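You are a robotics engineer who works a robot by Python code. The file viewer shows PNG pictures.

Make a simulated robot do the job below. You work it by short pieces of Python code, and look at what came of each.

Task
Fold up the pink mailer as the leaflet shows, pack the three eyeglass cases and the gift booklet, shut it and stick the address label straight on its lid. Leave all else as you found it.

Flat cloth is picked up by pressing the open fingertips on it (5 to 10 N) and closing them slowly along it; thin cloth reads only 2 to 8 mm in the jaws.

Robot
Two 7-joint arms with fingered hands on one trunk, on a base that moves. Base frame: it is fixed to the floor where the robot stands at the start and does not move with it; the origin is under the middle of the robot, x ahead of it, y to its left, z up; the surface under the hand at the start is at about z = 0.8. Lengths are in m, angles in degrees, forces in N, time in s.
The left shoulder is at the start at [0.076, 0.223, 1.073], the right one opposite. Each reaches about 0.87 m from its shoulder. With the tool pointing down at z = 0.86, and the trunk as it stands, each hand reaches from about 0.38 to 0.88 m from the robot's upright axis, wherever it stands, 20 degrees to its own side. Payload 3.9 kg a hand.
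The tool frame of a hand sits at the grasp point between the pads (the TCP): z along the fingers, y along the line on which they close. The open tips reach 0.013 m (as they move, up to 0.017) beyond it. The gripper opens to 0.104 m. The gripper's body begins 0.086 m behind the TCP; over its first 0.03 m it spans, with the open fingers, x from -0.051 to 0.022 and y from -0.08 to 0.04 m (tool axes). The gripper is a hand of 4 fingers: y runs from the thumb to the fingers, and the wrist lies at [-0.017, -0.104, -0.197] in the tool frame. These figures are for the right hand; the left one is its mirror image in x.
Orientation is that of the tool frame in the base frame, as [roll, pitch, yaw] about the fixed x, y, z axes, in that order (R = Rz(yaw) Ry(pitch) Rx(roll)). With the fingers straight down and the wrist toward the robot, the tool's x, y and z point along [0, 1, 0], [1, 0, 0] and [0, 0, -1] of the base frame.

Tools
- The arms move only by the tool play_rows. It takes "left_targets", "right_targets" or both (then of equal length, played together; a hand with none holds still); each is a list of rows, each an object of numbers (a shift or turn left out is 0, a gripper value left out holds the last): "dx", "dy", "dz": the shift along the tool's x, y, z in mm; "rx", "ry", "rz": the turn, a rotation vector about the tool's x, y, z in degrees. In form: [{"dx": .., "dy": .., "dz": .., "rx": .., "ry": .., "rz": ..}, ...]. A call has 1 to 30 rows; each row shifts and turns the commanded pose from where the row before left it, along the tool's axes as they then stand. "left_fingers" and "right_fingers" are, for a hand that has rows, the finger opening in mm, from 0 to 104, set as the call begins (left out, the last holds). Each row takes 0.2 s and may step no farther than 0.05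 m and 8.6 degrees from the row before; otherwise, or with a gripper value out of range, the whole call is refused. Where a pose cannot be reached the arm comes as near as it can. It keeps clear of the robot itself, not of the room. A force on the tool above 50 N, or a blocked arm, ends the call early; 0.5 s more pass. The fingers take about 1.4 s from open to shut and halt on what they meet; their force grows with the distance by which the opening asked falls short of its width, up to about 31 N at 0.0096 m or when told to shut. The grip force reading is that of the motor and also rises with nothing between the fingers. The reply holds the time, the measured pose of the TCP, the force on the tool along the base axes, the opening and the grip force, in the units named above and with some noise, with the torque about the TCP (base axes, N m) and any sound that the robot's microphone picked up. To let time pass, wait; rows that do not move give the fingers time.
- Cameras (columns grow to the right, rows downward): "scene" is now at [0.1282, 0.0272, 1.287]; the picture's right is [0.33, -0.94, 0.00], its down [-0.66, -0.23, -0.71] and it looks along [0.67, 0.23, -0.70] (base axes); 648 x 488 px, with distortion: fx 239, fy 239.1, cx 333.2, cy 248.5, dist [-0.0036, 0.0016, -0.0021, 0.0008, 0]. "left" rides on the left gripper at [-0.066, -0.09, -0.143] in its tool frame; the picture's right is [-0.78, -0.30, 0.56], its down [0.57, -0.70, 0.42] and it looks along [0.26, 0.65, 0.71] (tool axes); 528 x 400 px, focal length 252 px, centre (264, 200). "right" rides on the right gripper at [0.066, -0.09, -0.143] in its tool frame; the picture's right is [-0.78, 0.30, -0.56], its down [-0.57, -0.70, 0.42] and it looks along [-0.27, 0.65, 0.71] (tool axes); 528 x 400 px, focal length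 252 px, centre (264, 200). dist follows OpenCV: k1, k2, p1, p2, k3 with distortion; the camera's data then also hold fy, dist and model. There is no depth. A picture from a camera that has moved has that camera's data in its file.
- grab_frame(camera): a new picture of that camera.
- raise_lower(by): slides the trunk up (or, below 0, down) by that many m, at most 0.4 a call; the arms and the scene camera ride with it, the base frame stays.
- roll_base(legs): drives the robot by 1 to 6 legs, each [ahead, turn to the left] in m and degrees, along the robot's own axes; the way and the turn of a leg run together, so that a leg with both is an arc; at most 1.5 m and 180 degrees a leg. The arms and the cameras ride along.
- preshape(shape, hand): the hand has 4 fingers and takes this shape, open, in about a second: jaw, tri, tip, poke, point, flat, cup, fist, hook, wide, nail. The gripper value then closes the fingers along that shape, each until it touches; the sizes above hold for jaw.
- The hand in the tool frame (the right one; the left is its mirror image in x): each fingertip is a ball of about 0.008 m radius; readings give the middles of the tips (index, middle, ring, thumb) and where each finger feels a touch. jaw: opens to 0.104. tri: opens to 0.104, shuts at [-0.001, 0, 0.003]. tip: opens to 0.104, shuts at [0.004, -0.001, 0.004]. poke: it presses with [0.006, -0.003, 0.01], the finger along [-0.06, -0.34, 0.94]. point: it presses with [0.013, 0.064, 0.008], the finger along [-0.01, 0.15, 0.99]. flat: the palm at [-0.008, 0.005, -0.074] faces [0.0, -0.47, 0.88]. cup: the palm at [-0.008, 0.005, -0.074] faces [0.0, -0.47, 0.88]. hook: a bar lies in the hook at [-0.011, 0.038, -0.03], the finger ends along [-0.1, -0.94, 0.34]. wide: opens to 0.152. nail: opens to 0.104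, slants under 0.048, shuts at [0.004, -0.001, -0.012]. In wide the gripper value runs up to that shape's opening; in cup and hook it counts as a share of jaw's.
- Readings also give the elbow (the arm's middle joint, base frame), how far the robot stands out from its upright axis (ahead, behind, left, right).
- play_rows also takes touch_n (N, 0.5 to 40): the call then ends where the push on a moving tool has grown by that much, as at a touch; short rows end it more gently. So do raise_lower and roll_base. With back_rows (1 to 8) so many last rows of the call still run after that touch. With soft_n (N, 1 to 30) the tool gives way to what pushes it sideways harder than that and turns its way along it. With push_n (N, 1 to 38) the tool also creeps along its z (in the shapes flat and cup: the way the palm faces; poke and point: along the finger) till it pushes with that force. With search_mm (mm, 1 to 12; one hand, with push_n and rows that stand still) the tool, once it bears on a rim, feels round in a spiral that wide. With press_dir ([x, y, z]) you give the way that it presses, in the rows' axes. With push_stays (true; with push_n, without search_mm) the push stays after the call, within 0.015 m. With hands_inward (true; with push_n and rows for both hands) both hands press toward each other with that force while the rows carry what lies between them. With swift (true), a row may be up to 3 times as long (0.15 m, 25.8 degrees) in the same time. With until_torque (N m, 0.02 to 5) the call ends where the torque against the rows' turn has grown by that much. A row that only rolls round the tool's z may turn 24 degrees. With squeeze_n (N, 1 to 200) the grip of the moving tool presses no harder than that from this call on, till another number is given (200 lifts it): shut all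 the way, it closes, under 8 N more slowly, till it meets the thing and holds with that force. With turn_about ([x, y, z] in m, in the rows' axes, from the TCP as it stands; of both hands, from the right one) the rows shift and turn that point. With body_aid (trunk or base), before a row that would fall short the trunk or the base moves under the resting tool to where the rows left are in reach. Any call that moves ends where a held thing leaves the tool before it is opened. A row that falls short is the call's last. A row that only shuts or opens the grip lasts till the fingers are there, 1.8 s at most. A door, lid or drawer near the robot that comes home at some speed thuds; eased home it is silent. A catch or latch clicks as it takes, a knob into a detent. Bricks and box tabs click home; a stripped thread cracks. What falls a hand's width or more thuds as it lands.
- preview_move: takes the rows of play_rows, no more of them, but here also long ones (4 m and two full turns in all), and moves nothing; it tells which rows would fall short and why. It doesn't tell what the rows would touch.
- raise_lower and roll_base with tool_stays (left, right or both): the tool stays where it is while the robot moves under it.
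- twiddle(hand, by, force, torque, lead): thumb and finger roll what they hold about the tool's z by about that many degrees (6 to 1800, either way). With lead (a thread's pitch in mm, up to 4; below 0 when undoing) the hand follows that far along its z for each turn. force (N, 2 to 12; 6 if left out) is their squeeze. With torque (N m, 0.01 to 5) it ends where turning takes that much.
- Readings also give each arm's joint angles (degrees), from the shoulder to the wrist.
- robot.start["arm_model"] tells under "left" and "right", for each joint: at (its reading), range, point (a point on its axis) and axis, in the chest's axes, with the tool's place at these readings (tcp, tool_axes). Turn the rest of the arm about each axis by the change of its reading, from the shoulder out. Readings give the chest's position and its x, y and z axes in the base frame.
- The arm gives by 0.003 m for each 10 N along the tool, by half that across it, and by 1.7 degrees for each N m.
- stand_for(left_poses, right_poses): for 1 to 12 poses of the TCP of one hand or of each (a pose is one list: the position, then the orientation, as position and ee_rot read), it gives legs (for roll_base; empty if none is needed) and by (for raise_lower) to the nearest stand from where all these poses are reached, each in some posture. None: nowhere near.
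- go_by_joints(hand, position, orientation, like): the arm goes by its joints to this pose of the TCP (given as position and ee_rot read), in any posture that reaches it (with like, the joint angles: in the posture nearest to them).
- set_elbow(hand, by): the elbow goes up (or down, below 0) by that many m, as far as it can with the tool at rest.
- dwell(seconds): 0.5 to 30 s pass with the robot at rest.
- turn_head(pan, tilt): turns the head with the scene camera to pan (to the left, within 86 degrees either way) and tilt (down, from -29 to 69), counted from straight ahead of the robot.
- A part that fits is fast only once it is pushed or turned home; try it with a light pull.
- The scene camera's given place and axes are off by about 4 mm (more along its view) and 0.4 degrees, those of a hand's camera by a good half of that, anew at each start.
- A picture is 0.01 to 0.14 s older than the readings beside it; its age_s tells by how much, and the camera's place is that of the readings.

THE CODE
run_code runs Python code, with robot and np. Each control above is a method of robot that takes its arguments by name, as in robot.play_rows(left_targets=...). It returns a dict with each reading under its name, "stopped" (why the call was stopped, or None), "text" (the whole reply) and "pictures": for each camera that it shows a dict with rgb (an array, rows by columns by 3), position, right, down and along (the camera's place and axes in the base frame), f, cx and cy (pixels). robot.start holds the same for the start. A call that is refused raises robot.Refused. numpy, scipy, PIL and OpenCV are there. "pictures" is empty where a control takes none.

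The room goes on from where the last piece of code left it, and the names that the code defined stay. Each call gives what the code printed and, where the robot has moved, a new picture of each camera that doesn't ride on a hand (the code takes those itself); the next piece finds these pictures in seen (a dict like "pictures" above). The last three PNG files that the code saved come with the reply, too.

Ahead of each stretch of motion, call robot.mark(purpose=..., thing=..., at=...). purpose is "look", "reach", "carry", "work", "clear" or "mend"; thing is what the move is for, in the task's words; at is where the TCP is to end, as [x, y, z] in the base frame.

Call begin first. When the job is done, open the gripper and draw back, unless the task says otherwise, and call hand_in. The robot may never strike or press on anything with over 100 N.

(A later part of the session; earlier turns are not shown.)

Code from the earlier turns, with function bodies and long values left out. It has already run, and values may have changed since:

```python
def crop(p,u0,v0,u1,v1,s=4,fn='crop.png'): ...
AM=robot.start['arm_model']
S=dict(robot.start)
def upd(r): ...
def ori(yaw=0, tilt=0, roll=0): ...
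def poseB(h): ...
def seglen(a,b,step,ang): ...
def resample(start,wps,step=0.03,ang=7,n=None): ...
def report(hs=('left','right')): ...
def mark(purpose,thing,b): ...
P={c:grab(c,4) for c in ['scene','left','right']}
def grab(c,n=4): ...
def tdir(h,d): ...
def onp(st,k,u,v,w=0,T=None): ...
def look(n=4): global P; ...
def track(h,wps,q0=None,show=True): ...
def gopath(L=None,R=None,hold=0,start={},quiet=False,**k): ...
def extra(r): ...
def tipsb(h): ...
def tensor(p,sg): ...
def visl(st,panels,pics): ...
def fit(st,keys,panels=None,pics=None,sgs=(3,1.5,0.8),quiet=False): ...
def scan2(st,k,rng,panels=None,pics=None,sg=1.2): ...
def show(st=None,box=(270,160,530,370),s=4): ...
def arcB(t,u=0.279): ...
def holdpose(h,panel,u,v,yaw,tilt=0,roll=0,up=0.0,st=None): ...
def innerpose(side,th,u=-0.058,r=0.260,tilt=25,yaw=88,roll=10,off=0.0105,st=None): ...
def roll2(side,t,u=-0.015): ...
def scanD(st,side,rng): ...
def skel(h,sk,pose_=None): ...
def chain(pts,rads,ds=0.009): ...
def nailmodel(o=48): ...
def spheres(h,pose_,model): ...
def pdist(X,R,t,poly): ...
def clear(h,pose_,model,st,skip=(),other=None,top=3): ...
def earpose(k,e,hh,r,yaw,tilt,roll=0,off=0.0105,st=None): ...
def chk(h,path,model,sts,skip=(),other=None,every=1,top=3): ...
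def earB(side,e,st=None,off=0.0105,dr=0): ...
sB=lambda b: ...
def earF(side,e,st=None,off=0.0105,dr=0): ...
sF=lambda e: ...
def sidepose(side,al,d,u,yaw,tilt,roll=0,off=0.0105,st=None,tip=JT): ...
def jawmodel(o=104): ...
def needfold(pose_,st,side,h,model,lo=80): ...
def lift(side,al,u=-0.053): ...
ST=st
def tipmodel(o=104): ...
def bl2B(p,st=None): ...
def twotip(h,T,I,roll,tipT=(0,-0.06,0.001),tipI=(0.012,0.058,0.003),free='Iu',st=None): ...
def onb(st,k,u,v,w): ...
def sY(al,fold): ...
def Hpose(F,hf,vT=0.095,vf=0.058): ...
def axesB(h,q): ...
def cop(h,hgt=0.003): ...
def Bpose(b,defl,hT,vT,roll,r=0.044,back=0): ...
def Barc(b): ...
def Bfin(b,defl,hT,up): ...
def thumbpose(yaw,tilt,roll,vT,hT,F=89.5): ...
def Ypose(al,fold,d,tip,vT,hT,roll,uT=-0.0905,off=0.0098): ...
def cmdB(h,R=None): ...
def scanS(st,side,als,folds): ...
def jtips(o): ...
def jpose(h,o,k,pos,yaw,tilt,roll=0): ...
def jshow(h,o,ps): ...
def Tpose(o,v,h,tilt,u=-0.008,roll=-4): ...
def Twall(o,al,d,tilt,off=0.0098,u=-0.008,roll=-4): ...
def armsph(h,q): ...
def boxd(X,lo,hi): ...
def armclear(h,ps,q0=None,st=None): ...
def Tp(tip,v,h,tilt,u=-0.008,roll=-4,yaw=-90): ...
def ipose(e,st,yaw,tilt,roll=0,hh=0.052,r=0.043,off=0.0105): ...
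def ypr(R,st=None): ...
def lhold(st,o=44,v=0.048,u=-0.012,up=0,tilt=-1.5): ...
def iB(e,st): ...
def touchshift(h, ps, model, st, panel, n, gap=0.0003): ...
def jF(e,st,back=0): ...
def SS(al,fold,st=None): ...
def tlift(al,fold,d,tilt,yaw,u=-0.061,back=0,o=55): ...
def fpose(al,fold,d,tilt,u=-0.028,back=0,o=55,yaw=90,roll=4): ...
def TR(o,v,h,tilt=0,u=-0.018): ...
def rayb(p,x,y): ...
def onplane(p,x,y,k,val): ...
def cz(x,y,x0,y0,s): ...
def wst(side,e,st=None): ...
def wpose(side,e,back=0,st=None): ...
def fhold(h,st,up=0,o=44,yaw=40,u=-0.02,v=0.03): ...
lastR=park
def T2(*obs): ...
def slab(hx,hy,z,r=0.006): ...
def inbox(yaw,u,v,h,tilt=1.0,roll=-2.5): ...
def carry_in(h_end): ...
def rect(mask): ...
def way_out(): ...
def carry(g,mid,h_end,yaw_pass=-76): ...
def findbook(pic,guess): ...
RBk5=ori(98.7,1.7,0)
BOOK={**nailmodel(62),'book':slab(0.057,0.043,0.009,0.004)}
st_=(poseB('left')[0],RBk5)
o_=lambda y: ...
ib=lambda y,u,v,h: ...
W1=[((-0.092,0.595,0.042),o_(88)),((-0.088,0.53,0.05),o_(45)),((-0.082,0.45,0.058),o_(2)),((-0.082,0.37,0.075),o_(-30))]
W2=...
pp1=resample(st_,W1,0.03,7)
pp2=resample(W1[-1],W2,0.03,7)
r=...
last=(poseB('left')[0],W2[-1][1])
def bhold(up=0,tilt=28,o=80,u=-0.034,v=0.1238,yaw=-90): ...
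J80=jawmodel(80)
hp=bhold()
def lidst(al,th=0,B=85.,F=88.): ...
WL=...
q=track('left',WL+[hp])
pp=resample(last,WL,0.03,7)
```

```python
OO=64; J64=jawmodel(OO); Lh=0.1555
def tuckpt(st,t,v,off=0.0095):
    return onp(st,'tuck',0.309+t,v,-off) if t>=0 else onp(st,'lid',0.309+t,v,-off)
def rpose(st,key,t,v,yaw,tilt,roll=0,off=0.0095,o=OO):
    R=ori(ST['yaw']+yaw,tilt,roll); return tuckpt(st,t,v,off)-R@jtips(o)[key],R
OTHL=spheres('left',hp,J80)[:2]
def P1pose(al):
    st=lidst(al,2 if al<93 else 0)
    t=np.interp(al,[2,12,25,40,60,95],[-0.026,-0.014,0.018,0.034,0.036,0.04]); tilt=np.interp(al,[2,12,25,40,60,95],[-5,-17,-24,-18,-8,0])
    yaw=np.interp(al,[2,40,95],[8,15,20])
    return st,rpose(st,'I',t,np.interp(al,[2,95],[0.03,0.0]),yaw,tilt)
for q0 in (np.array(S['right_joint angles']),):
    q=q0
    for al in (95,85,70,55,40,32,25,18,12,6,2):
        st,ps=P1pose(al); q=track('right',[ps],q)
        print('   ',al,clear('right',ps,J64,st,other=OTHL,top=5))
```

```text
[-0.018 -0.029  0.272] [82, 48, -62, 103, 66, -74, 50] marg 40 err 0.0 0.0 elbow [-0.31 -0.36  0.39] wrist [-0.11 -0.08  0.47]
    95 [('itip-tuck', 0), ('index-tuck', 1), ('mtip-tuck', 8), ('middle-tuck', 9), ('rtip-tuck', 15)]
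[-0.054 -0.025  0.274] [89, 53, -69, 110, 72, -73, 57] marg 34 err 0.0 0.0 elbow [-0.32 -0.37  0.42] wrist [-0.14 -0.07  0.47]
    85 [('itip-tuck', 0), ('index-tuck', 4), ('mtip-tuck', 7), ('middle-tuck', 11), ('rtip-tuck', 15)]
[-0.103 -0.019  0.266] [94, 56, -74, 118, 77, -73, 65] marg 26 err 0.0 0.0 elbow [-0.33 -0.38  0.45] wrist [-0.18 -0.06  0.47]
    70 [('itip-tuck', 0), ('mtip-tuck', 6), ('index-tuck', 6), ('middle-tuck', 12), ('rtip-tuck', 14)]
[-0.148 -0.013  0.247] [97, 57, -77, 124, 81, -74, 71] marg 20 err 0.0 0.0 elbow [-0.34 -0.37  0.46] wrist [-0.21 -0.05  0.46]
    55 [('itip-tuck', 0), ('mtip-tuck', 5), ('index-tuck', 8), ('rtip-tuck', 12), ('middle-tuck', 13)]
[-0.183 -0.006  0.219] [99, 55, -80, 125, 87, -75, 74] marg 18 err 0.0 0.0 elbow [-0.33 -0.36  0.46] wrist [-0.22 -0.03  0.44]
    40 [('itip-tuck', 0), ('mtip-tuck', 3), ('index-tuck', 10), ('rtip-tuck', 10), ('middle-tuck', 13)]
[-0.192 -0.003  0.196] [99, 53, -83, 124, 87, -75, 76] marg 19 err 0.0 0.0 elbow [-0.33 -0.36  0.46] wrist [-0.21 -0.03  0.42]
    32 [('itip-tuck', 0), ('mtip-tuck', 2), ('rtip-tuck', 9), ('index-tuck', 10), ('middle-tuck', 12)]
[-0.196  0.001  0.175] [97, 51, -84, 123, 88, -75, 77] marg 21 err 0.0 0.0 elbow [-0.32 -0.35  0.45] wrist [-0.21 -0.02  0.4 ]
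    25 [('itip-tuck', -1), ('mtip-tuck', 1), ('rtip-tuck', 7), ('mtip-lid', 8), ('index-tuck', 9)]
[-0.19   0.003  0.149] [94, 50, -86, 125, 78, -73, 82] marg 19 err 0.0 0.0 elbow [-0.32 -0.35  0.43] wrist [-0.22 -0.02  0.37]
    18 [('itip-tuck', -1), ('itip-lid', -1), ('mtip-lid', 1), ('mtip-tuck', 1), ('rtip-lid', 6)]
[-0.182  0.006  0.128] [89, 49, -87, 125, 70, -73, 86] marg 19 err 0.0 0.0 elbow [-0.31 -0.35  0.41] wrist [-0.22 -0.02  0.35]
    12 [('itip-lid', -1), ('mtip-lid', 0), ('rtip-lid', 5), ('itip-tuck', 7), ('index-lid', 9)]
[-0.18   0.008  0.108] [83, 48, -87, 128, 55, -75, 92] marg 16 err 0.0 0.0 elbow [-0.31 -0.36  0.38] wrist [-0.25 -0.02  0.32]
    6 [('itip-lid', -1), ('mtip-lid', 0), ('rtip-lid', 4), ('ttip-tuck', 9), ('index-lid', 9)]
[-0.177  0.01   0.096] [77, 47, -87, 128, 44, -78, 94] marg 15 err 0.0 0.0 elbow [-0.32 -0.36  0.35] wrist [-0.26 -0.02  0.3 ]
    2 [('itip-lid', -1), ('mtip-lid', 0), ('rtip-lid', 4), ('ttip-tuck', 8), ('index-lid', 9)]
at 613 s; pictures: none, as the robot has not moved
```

```python
look(4)
st=fit(ST,['B','lid','tuck'],['lid','tuck','wR','wL'],[P['scene'],P['right']])
st=fit(st,['x','y','yaw','F'],['F','sR','bR'],[P['scene'],P['right']])
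show(st,box=(300,150,480,350),s=5)
s95=lidst(95); pre=P1pose(95)[1]; pre=(pre[0]+[0.015,0,0],pre[1])
WR=[((-0.125,-0.215,0.205),ori(56,8,1)),((-0.065,-0.21,0.265),ori(34,2,0)),((-0.012,-0.165,0.277),ori(21,0,0)),(pre[0]+[0,-0.06,0.003],pre[1]),pre]
n=20
ppL=resample(last,WL,n=n); ppR=resample(lastR,WR,n=n)
print(max(seglen(a,b,0.05,8.6) for a,b in zip([lastR]+ppR,ppR)),max(seglen(a,b,0.05,8.6) for a,b in zip([last]+ppL,ppL)))
for a,b in zip(ppL,ppR): print(np.round(b[0],3),clear('right',b,J64,ST,other=spheres('left',a,J80)[:2],top=2))
q=track('right',WR)
```

```text
{'B': 84.0, 'lid': 1.2, 'tuck': -6.6} score 264.1
{'x': -0.0974, 'y': -0.0051, 'yaw': -0.2, 'F': 87.4} score 150.3
0.5121756349610713 0.6550202305828811
[-0.144 -0.204  0.164] [('ring-wR', 58), ('rtip-wR', 58)]
[-0.137 -0.208  0.179] [('ring-wR', 60), ('middle-wR', 61)]
[-0.131 -0.212  0.193] [('middle-wR', 61), ('mtip-wR', 63)]
[-0.123 -0.215  0.207] [('itip-wR', 63), ('index-wR', 63)]
[-0.112 -0.214  0.218] [('itip-wR', 56), ('index-wR', 58)]
[-0.1   -0.213  0.23 ] [('itip-wR', 53), ('index-wR', 57)]
[-0.088 -0.212  0.242] [('itip-wR', 56), ('index-wR', 61)]
[-0.077 -0.211  0.253] [('itip-wR', 62), ('index-wR', 67)]
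[-0.065 -0.21   0.265] [('index-tuck', 67), ('itip-wR', 68)]
[-0.051 -0.198  0.268] [('index-tuck', 51), ('itip-tuck', 55)]
[-0.037 -0.186  0.271] [('index-tuck', 36), ('itip-tuck', 39)]
[-0.023 -0.174  0.275] [('index-tuck', 27), ('itip-tuck', 27)]
[-0.011 -0.16   0.277] [('itip-tuck', 19), ('index-tuck', 19)]
[-0.009 -0.142  0.276] [('itip-tuck', 8), ('index-tuck', 9)]
[-0.007 -0.123  0.276] [('itip-tuck', 9), ('index-tuck', 10)]
[-0.005 -0.104  0.276] [('itip-tuck', 11), ('index-tuck', 12)]
[-0.003 -0.085  0.275] [('itip-tuck', 13), ('index-tuck', 14)]
[-0.003 -0.067  0.274] [('itip-tuck', 13), ('index-tuck', 14)]
[-0.003 -0.048  0.273] [('itip-tuck', 13), ('index-tuck', 14)]
[-0.003 -0.029  0.272] [('itip-tuck', 13), ('index-tuck', 14)]
[-0.125 -0.215  0.205] [31, 76, -19, 122, 99, -61, -15] marg 22 err 0.0 0.0 elbow [-0.49 -0.49  0.31] wrist [-0.18 -0.33  0.38]
[-0.065 -0.21   0.265] [55, 74, -36, 116, 84, -68, 16] marg 28 err 0.0 0.0 elbow [-0.43 -0.47  0.36] wrist [-0.15 -0.29  0.46]
[-0.012 -0.165  0.277] [73, 64, -53, 106, 75, -70, 34] marg 38 err 0.0 0.0 elbow [-0.37 -0.43  0.38] wrist [-0.1  -0.22  0.47]
[-0.003 -0.089  0.275] [82, 56, -63, 103, 72, -69, 44] marg 41 err 0.0 0.0 elbow [-0.33 -0.39  0.4 ] wrist [-0.1  -0.14  0.47]
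[-0.003 -0.029  0.272] [88, 49, -69, 99, 71, -69, 50] marg 44 err 0.0 0.0 elbow [-0.31 -0.35  0.41] wrist [-0.1  -0.08  0.47]
at 613 s; pictures: a.png, b.png, c.png
```

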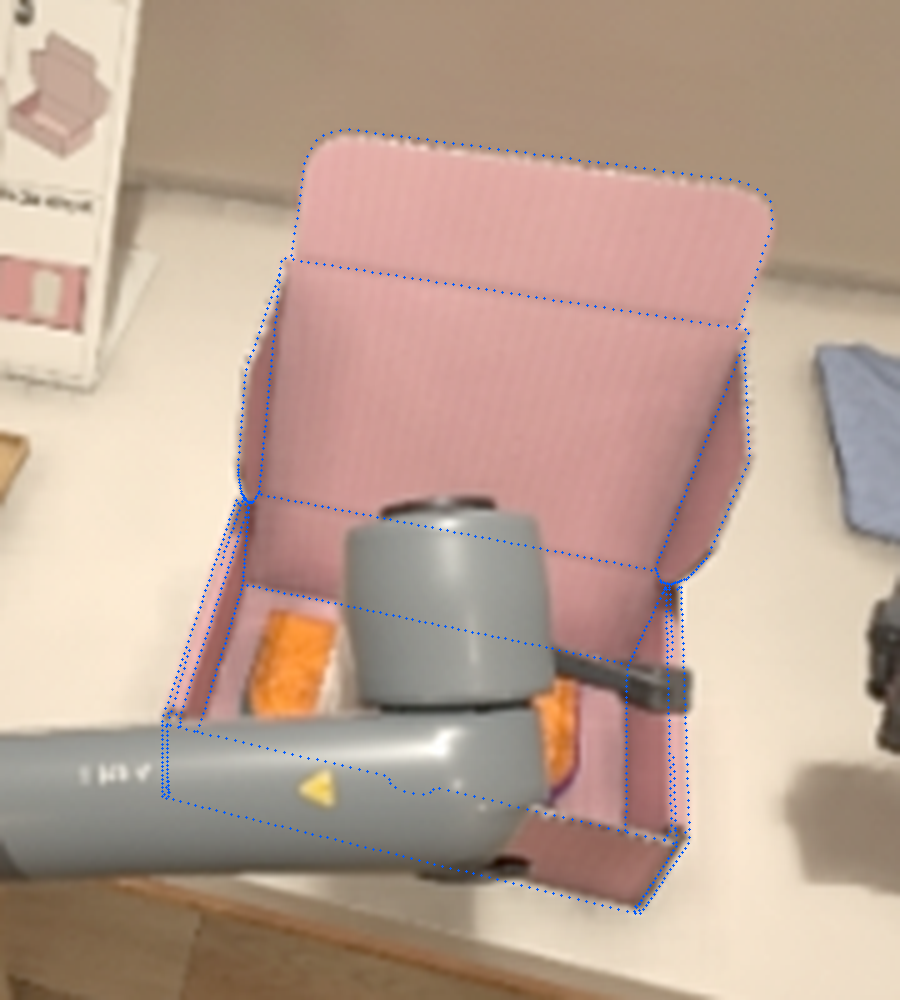

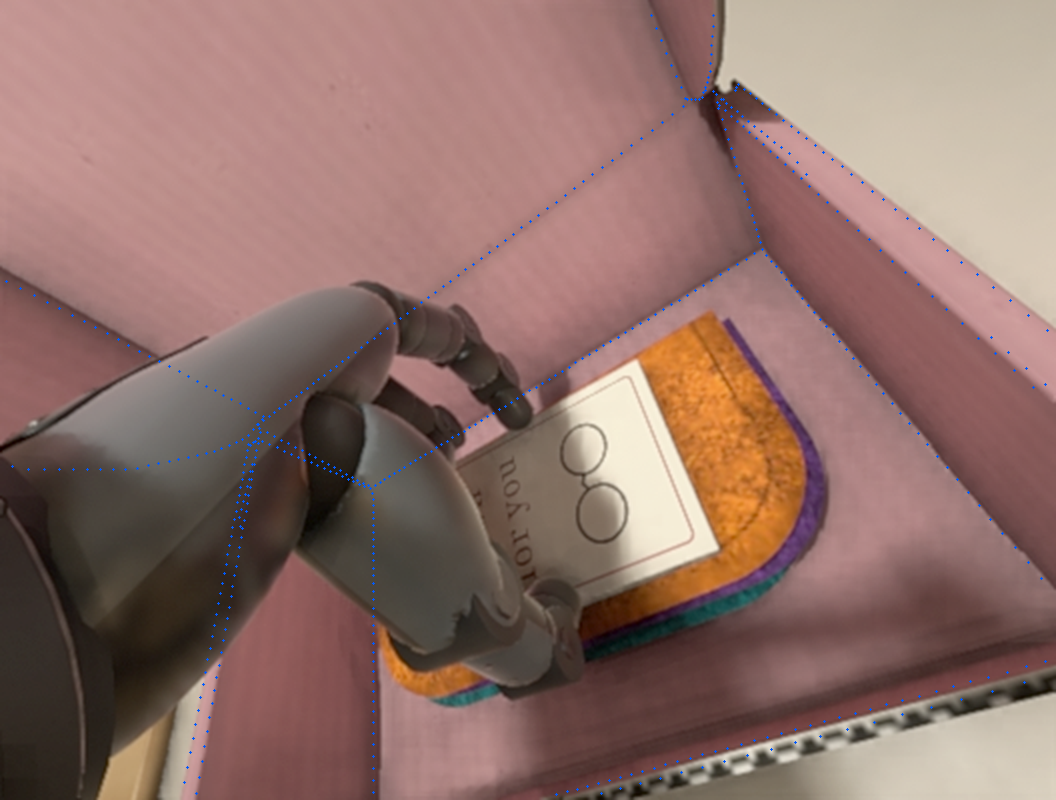

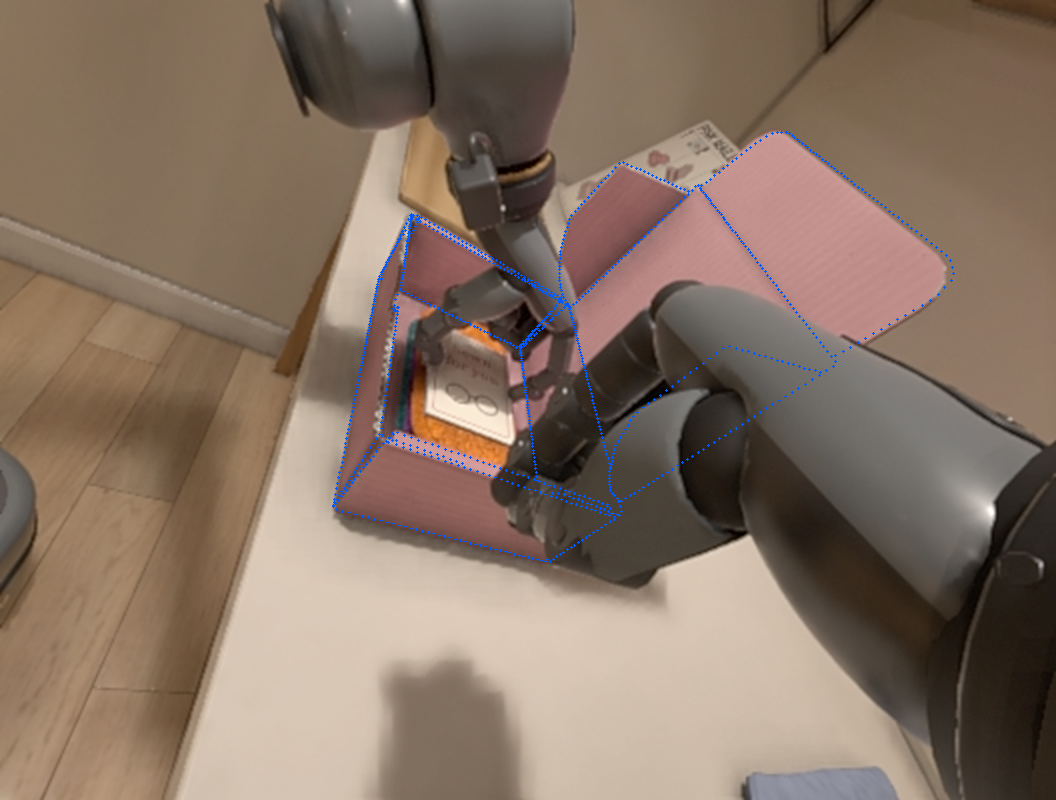

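```python
ST.update(x=-0.0974,y=-0.0052,yaw=-0.25)
pre=P1pose(95)[1]; pre=(pre[0]+[0.022,0,0],pre[1])
WR=[((-0.12,-0.215,0.208),ori(54,8,1)),((-0.055,-0.212,0.266),ori(32,2,0)),((0.002,-0.172,0.277),ori(21,0,0)),(pre[0]+[0.003,-0.06,0.003],pre[1]),pre]
mark('clear','gift booklet',WL[1][0])
r=upd(robot.play_rows(left_targets=[dict(dz=-2.5)],left_fingers=67,squeeze_n=200)); extra(r)
st_=(poseB('left')[0],last[1])
WL[-1]=bhold(0.016)
n=18
ppL=resample(st_,WL,n=n); ppR=resample(lastR,WR,n=n)
mark('reach','pink mailer lid',pre[0])
r=gopath(L=ppL,R=ppR,start={'left':st_,'right':lastR},right_fingers=OO)
r=upd(robot.preshape(shape='jaw',hand='left')); report(['left'])
lastR=pre; last=WL[-1]
look(3)
st=fit(ST,['x','y','yaw'],['F','sL','bL','sR','bR'],[P['scene'],P['left']])
show(st,box=(280,150,500,350),s=4)
print(tipsb('left'),tipsb('right'))
```

```text
> left_touch: [-, -, -, [0.0003, -0.0365, 0.0077]]
left B [-0.1427  0.1617  0.0843] z [-0.06 -0.47 -0.88] F [ 0.4 -0.6  1.3] w 0.0671 gf 0.0 q [15, 59, -13, 105, 121, -72, -65]
right B [ 0.0048 -0.0308  0.2712] z [-0.  0. -1.] F [0.2 0.8 0.1] w 0.0636 gf 0.0 q [76, 40, -52, 96, 60, -80, 43]
left B [-0.1425  0.1618  0.0842] z [-0.06 -0.47 -0.88] F [-0.3  0.2 -0.2] w 0.099 gf 0.0 q [15, 59, -13, 105, 121, -72, -65]
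{'x': -0.0953, 'y': -0.0057, 'yaw': 0.3} score 269.8
[[-0.0564  0.114   0.1088]
 [-0.0326  0.1179  0.1032]
 [-0.0101  0.1211  0.1042]
 [-0.0483  0.2183  0.0558]] [[ 0.1362 -0.0023  0.2667]
 [ 0.1433 -0.0217  0.2665]
 [ 0.1512 -0.0423  0.2713]
 [ 0.0637 -0.0387  0.2682]]
at 619 s; pictures: scene, a.png, b.png, c.png
```

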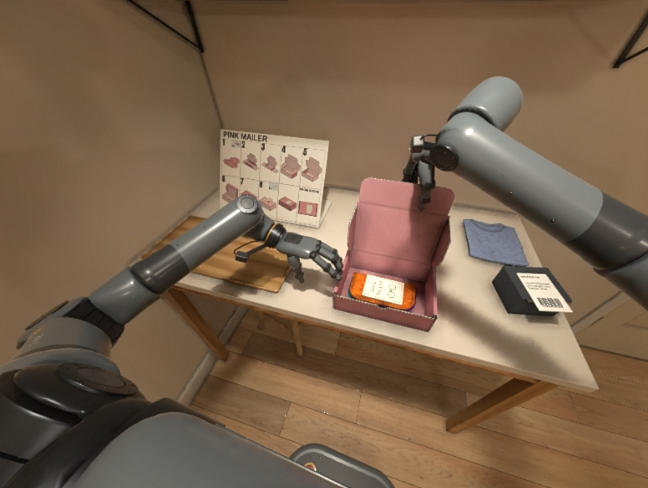

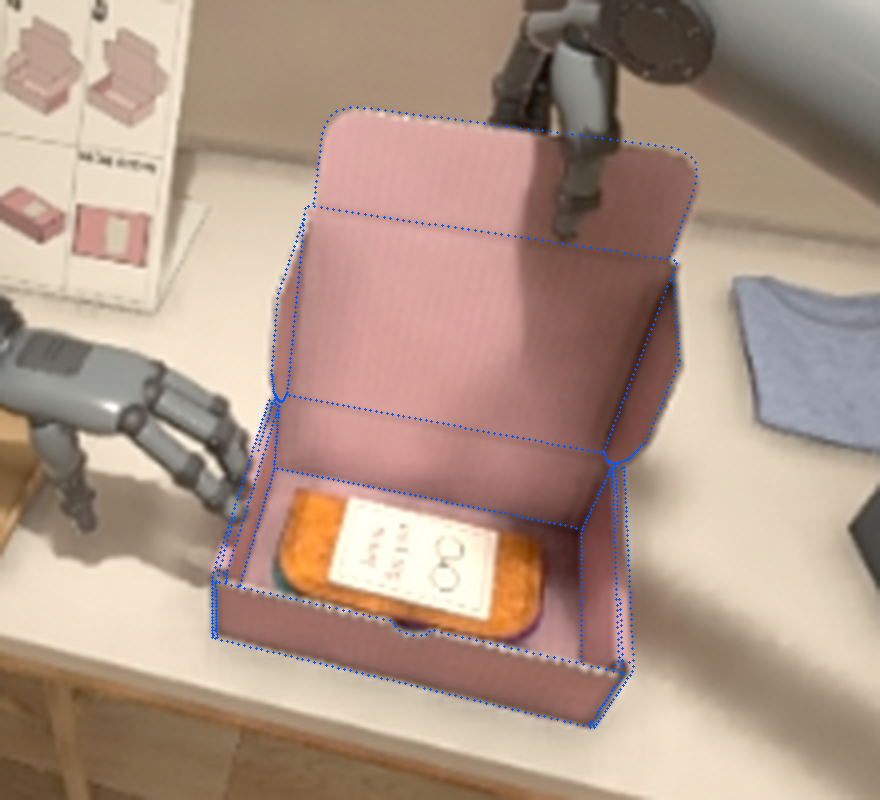

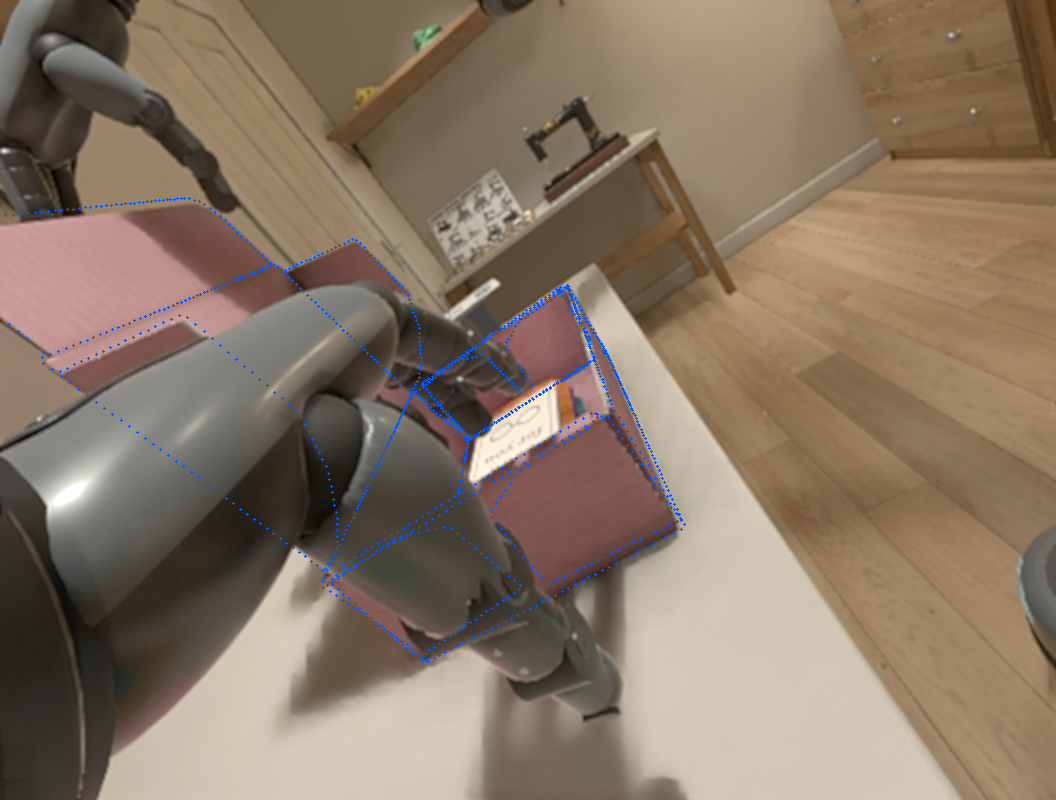

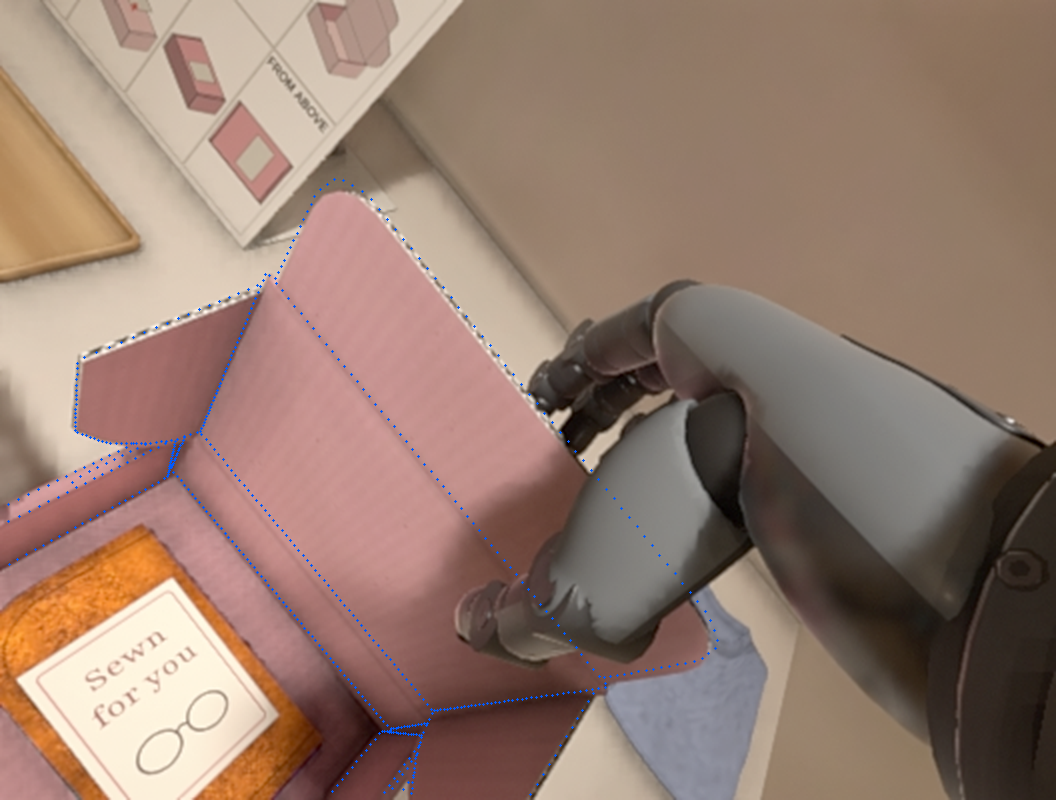

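```python
PS_label=grab('scene',10); PLb=P['left']; PRb=P['right']
ST.update(x=-0.0965,y=-0.0054,yaw=0.0)
hp=bhold(0.003)
mark('reach','pink mailer',bhold()[0])
p=poseB('left')[0]
r=gopath(L=[(p+(hp[0]-p)*f,hp[1]) for f in (0.35,0.7,1.0)],start={'left':(p,last[1])},left_fingers=80,quiet=True)
print(tipsb('left'))
dn=tdir('left',[0,0,-1])
r=upd(robot.play_rows(left_targets=[dict(dx=3*dn[0],dy=3*dn[1],dz=3*dn[2])]+[{}]*5,push_n=17,push_stays=True,press_dir=dn)); extra(r); report(['left'])
print(tipsb('left'))
look(3)
st=fit(ST,['x','y','yaw'],['F','sL','bL','sR','bR'],[P['scene'],P['left'],P['right']])
show(st,box=(280,150,500,350),s=4)
```

```text
[[-0.0578  0.1283  0.0851]
 [-0.035   0.1264  0.0849]
 [-0.013   0.1256  0.0872]
 [-0.0496  0.2045  0.0449]]
  > left_mean force: [-2.26, 4.75, 14.02]
  > left_still pressing with: 17
  > left_touch: [-, [0.0165, 0.0518, 0.0121], -, -]
  > right_mean force: [-0.01, 0.1, -0.03]
left B [-0.1438  0.1631  0.0618] z [-0.05 -0.5  -0.87] F [-2.3  6.4 18.4] w 0.0803 gf 0.0 q [13, 56, -13, 102, 121, -71, -69]
[[-0.0576  0.1253  0.082 ]
 [-0.0352  0.1234  0.084 ]
 [-0.0126  0.1267  0.0825]
 [-0.0489  0.2093  0.0353]]
{'x': -0.0969, 'y': -0.0065, 'yaw': 0.2} score 284.5
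at 621 s; pictures: scene, a.png, b.png, c.png
```

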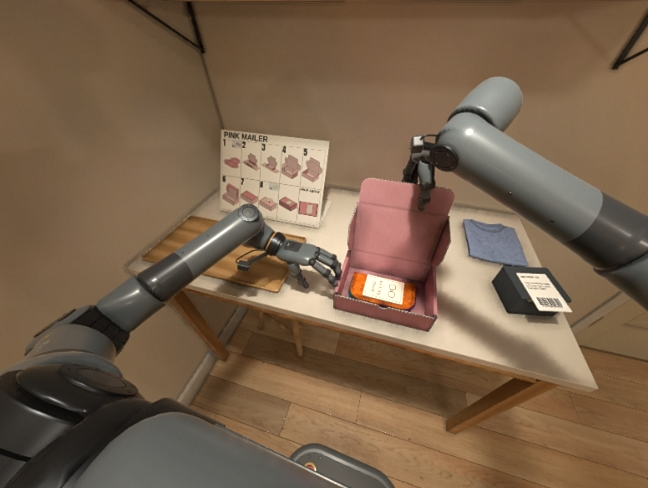

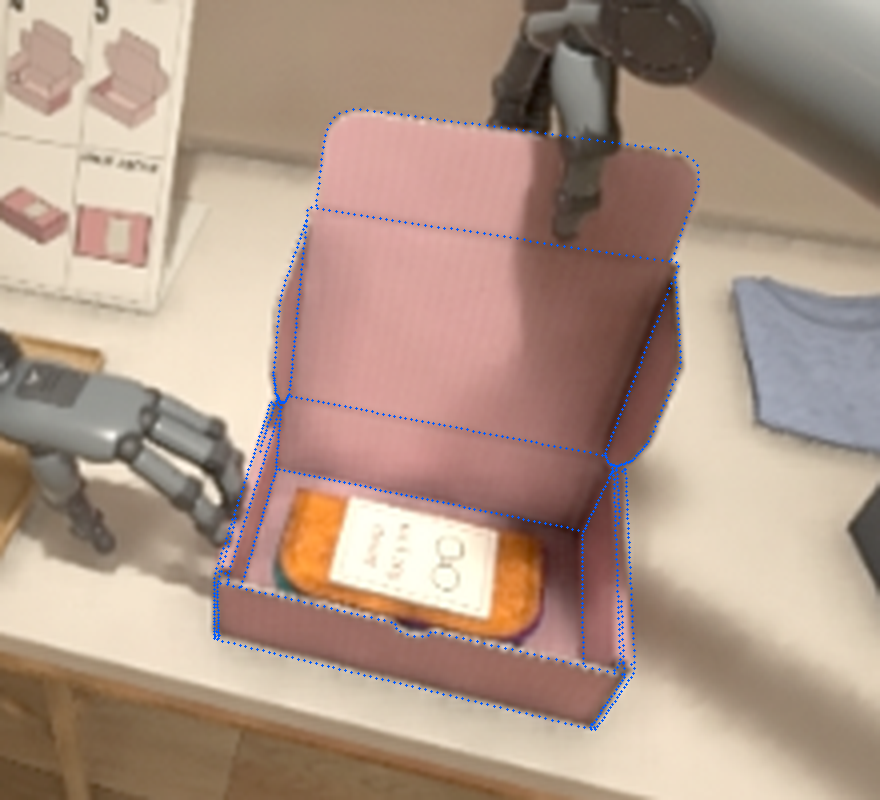

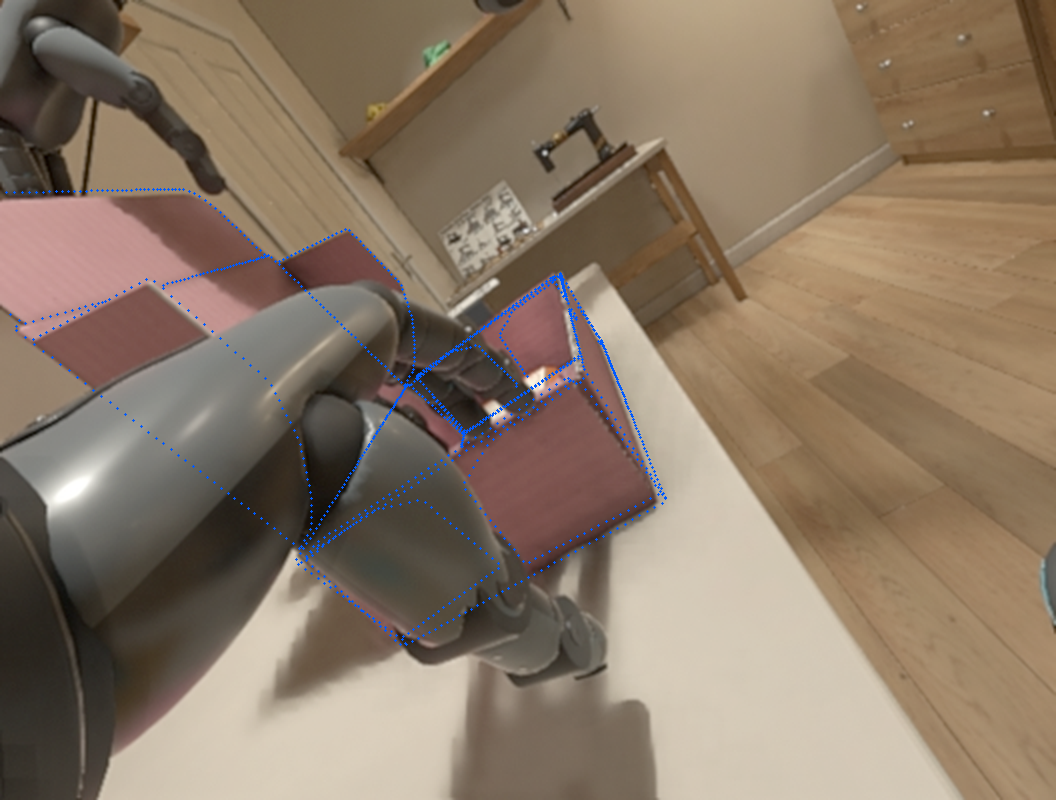

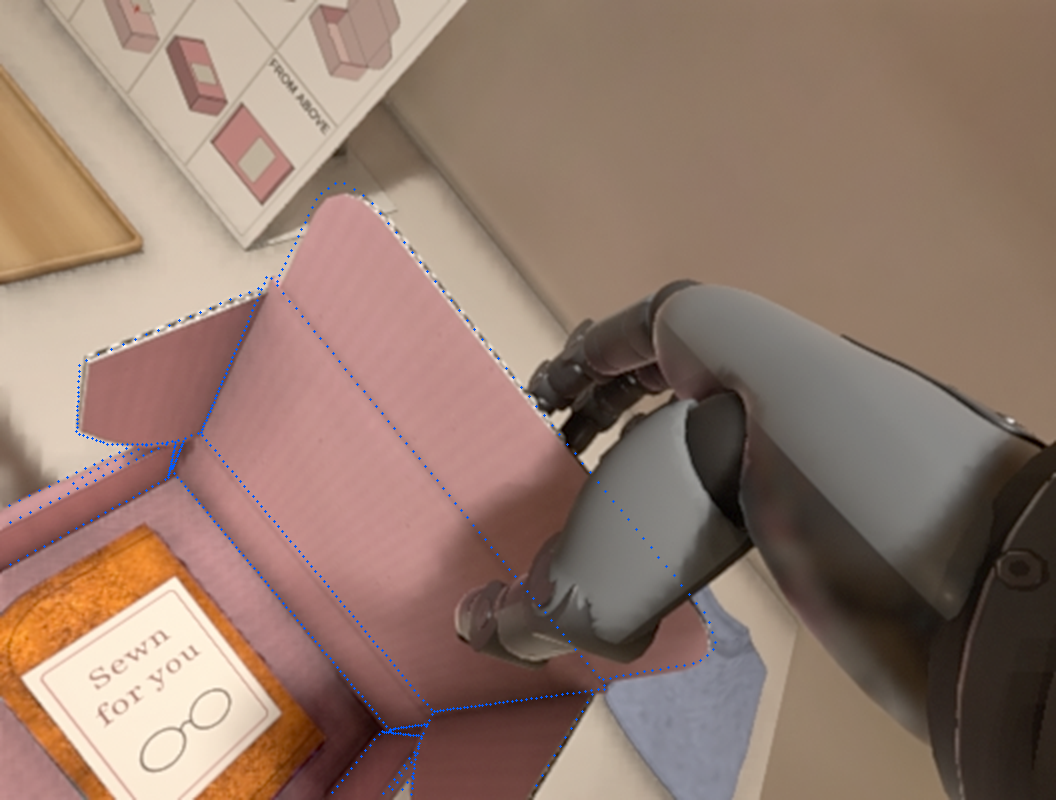

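```python
def P1pose(al):
    st=lidst(al,np.interp(al,[80,95],[1,-3]),B=np.interp(al,[78,95],[90,84.5]))
    t=np.interp(al,[2,12,25,40,60,95],[-0.026,-0.014,0.018,0.034,0.036,0.04]); tilt=np.interp(al,[2,12,25,40,60,95],[-5,-17,-24,-18,-8,0])
    yaw=np.interp(al,[2,40,95],[8,15,20])
    return st,rpose(st,'I',t,np.interp(al,[2,25,95],[0.06,0.04,0.0]),yaw,tilt)
mark('work','pink mailer lid',P1pose(2)[1][0])
pa=[P1pose(a)[1] for a in (95,92,88,83,78,73)]
r=gopath(R=pa,start={'right':lastR}); lastR=pa[-1]
pb=[P1pose(a)[1] for a in (69,65,61,57,53,49)]
r=gopath(R=pb,start={'right':lastR},touch_n=5); lastR=pb[-1]; report(['left'])
look(3)
st=P1pose(49)[0]; st['lid']=scan2(st,'lid',np.arange(25,60,1.),['lid','tuck','wR','wL'])
st=fit(st,['B','lid','tuck','wL','wR'],['lid','tuck','wR','wL'])
show(st,box=(280,150,500,350),s=4)
```

```text
> left_still pressing with: 17
  > left_touch: [-, [0.0161, 0.0506, 0.0133], -, -]
  > right_touch: [[0.0123, 0.0352, 0.0059], -, -, -]
right B [-0.0994 -0.0174  0.2682] z [-0.08 -0.02 -1.  ] F [ 1.2 -1.5  1.1] w 0.0625 gf 0.1 q [73, 44, -51, 116, 64, -91, 58]
  > left_still pressing with: 17
  > left_touch: [-, [0.0159, 0.0478, 0.0132], -, -]
  > right_touch: [[0.012, 0.0353, 0.0089], -, -, -]
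right B [-0.1712 -0.003   0.2368] z [-0.22 -0.06 -0.97] F [ 1.4 -0.8 -0.1] w 0.0633 gf 0.0 q [72, 42, -52, 123, 68, -98, 68]
left B [-0.1426  0.1611  0.0633] z [-0.05 -0.5  -0.87] F [-1.2 -0.6 17.5] w 0.0791 gf 0.0 q [13, 56, -13, 103, 121, -72, -69]
lid [(41.0, 254.0), (30.0, 98.0), (58.0, 93.2)]
{'B': 89.6, 'lid': 41.7, 'tuck': 1.7, 'wL': 91.8, 'wR': 89.5} score 280.3
at 627 s; pictures: scene, a.png, b.png, c.png
```

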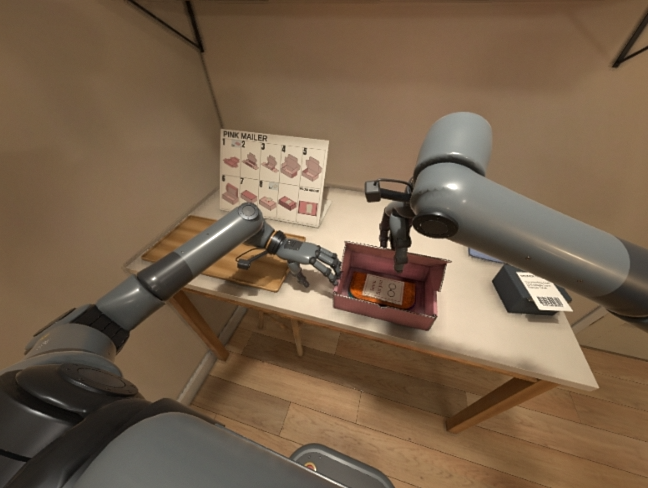

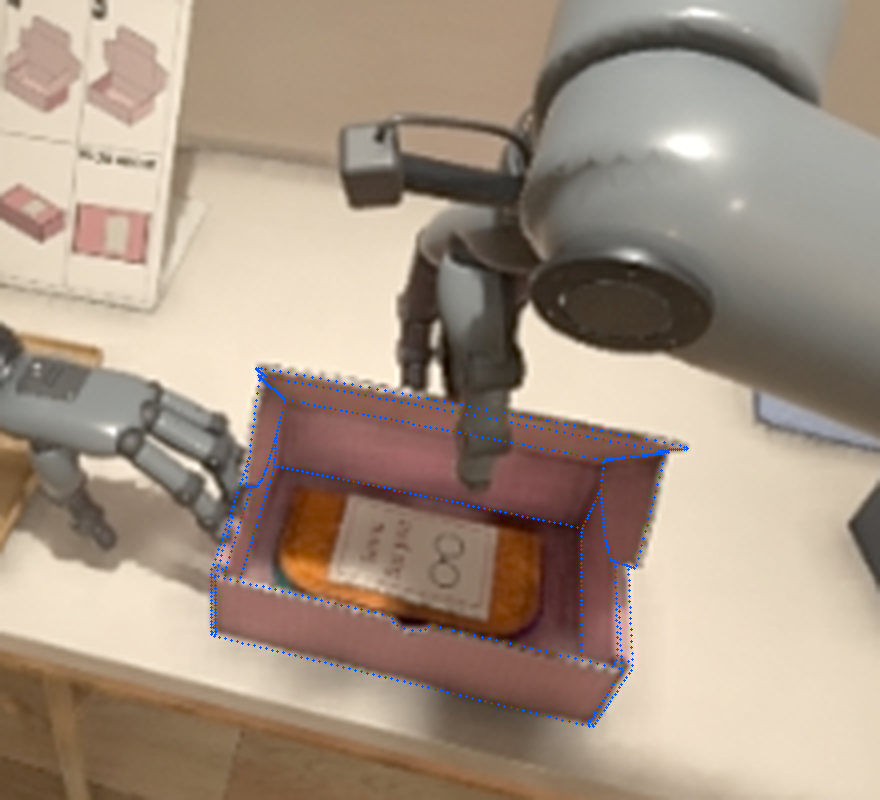

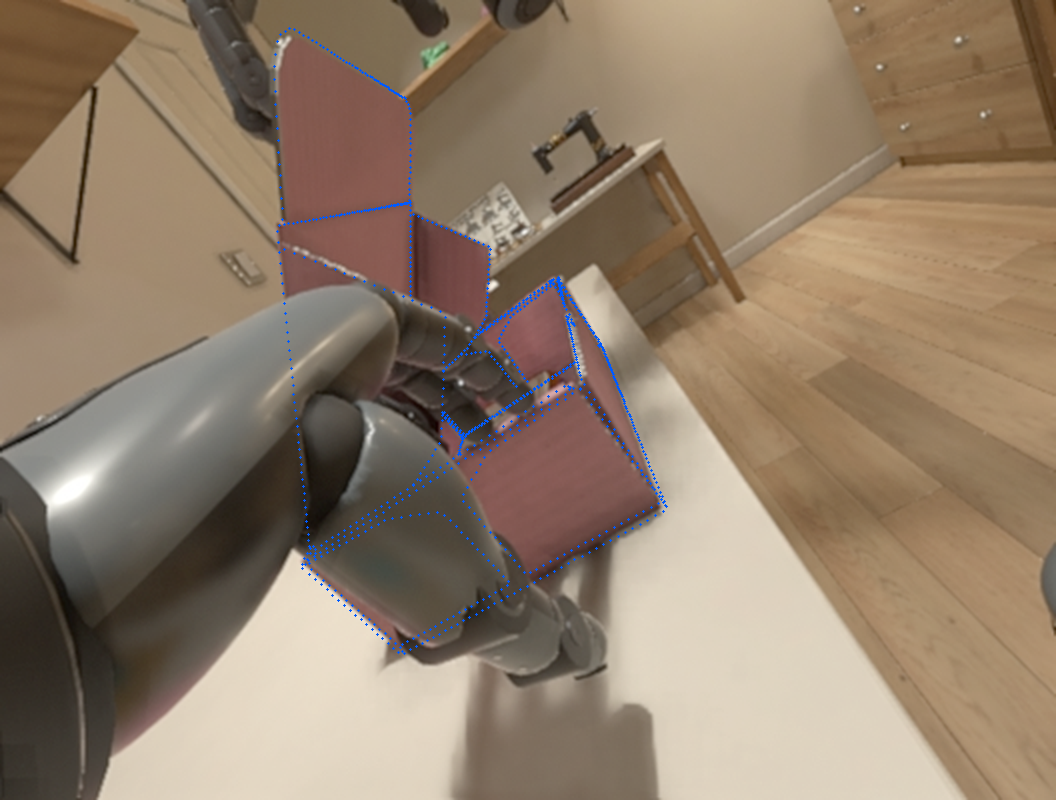

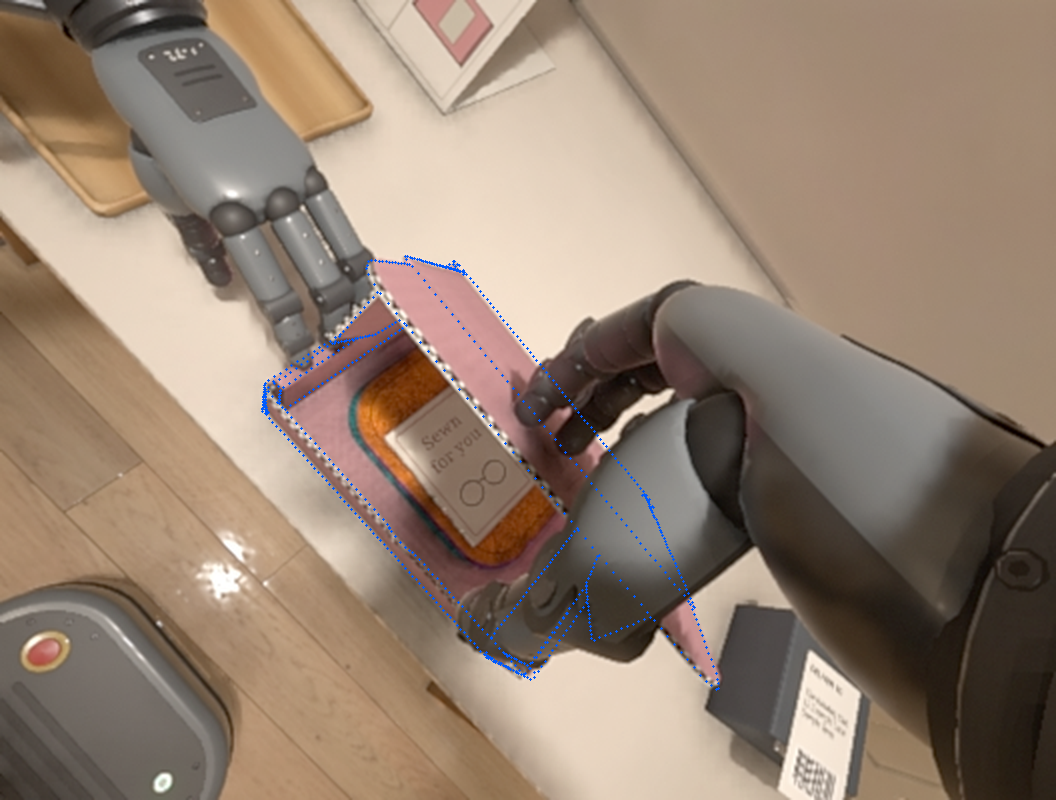

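```python
PRc=P['right']
ST.update(x=-0.0968,y=-0.0065,yaw=0.1)
pc=[P1pose(a)[1] for a in (45,41,37,33,29,25,21,17,13)]
r=gopath(R=pc,start={'right':lastR},touch_n=4); lastR=pc[-1]; report(['left'])
look(3)
st=P1pose(13)[0]; st['lid']=scan2(st,'lid',np.arange(55,90,1.),['lid','tuck','wR','wL'])
st=fit(st,['B','lid','tuck'],['lid','tuck','wR','wL'])
show(st,box=(280,200,500,380),s=4); print(tipsb('right'))
```

```text
> left_still pressing with: 17
  > left_touch: [-, [0.0161, 0.0502, 0.013], -, -]
  > right_touch: [[0.0148, 0.0437, 0.012], -, -, -]
right B [-0.1898  0.026   0.1307] z [-0.3  -0.05 -0.95] F [-0.5 -1.3  1.1] w 0.0629 gf 0.0 q [66, 37, -64, 122, 58, -94, 78]
left B [-0.1434  0.1628  0.0631] z [-0.05 -0.5  -0.87] F [-0.1  0.4 17.1] w 0.0795 gf 0.1 q [13, 56, -13, 103, 121, -72, -69]
lid [(77.0, 186.2), (59.0, 108.7), (64.0, 95.9)]
{'B': 89.4, 'lid': 77.5, 'tuck': 3.4} score 203.7
[[-0.0587  0.0492  0.1151]
 [-0.0555  0.028   0.1146]
 [-0.0498  0.0067  0.119 ]
 [-0.1326  0.0259  0.1405]]
at 633 s; pictures: scene, a.png, b.png, c.png
```

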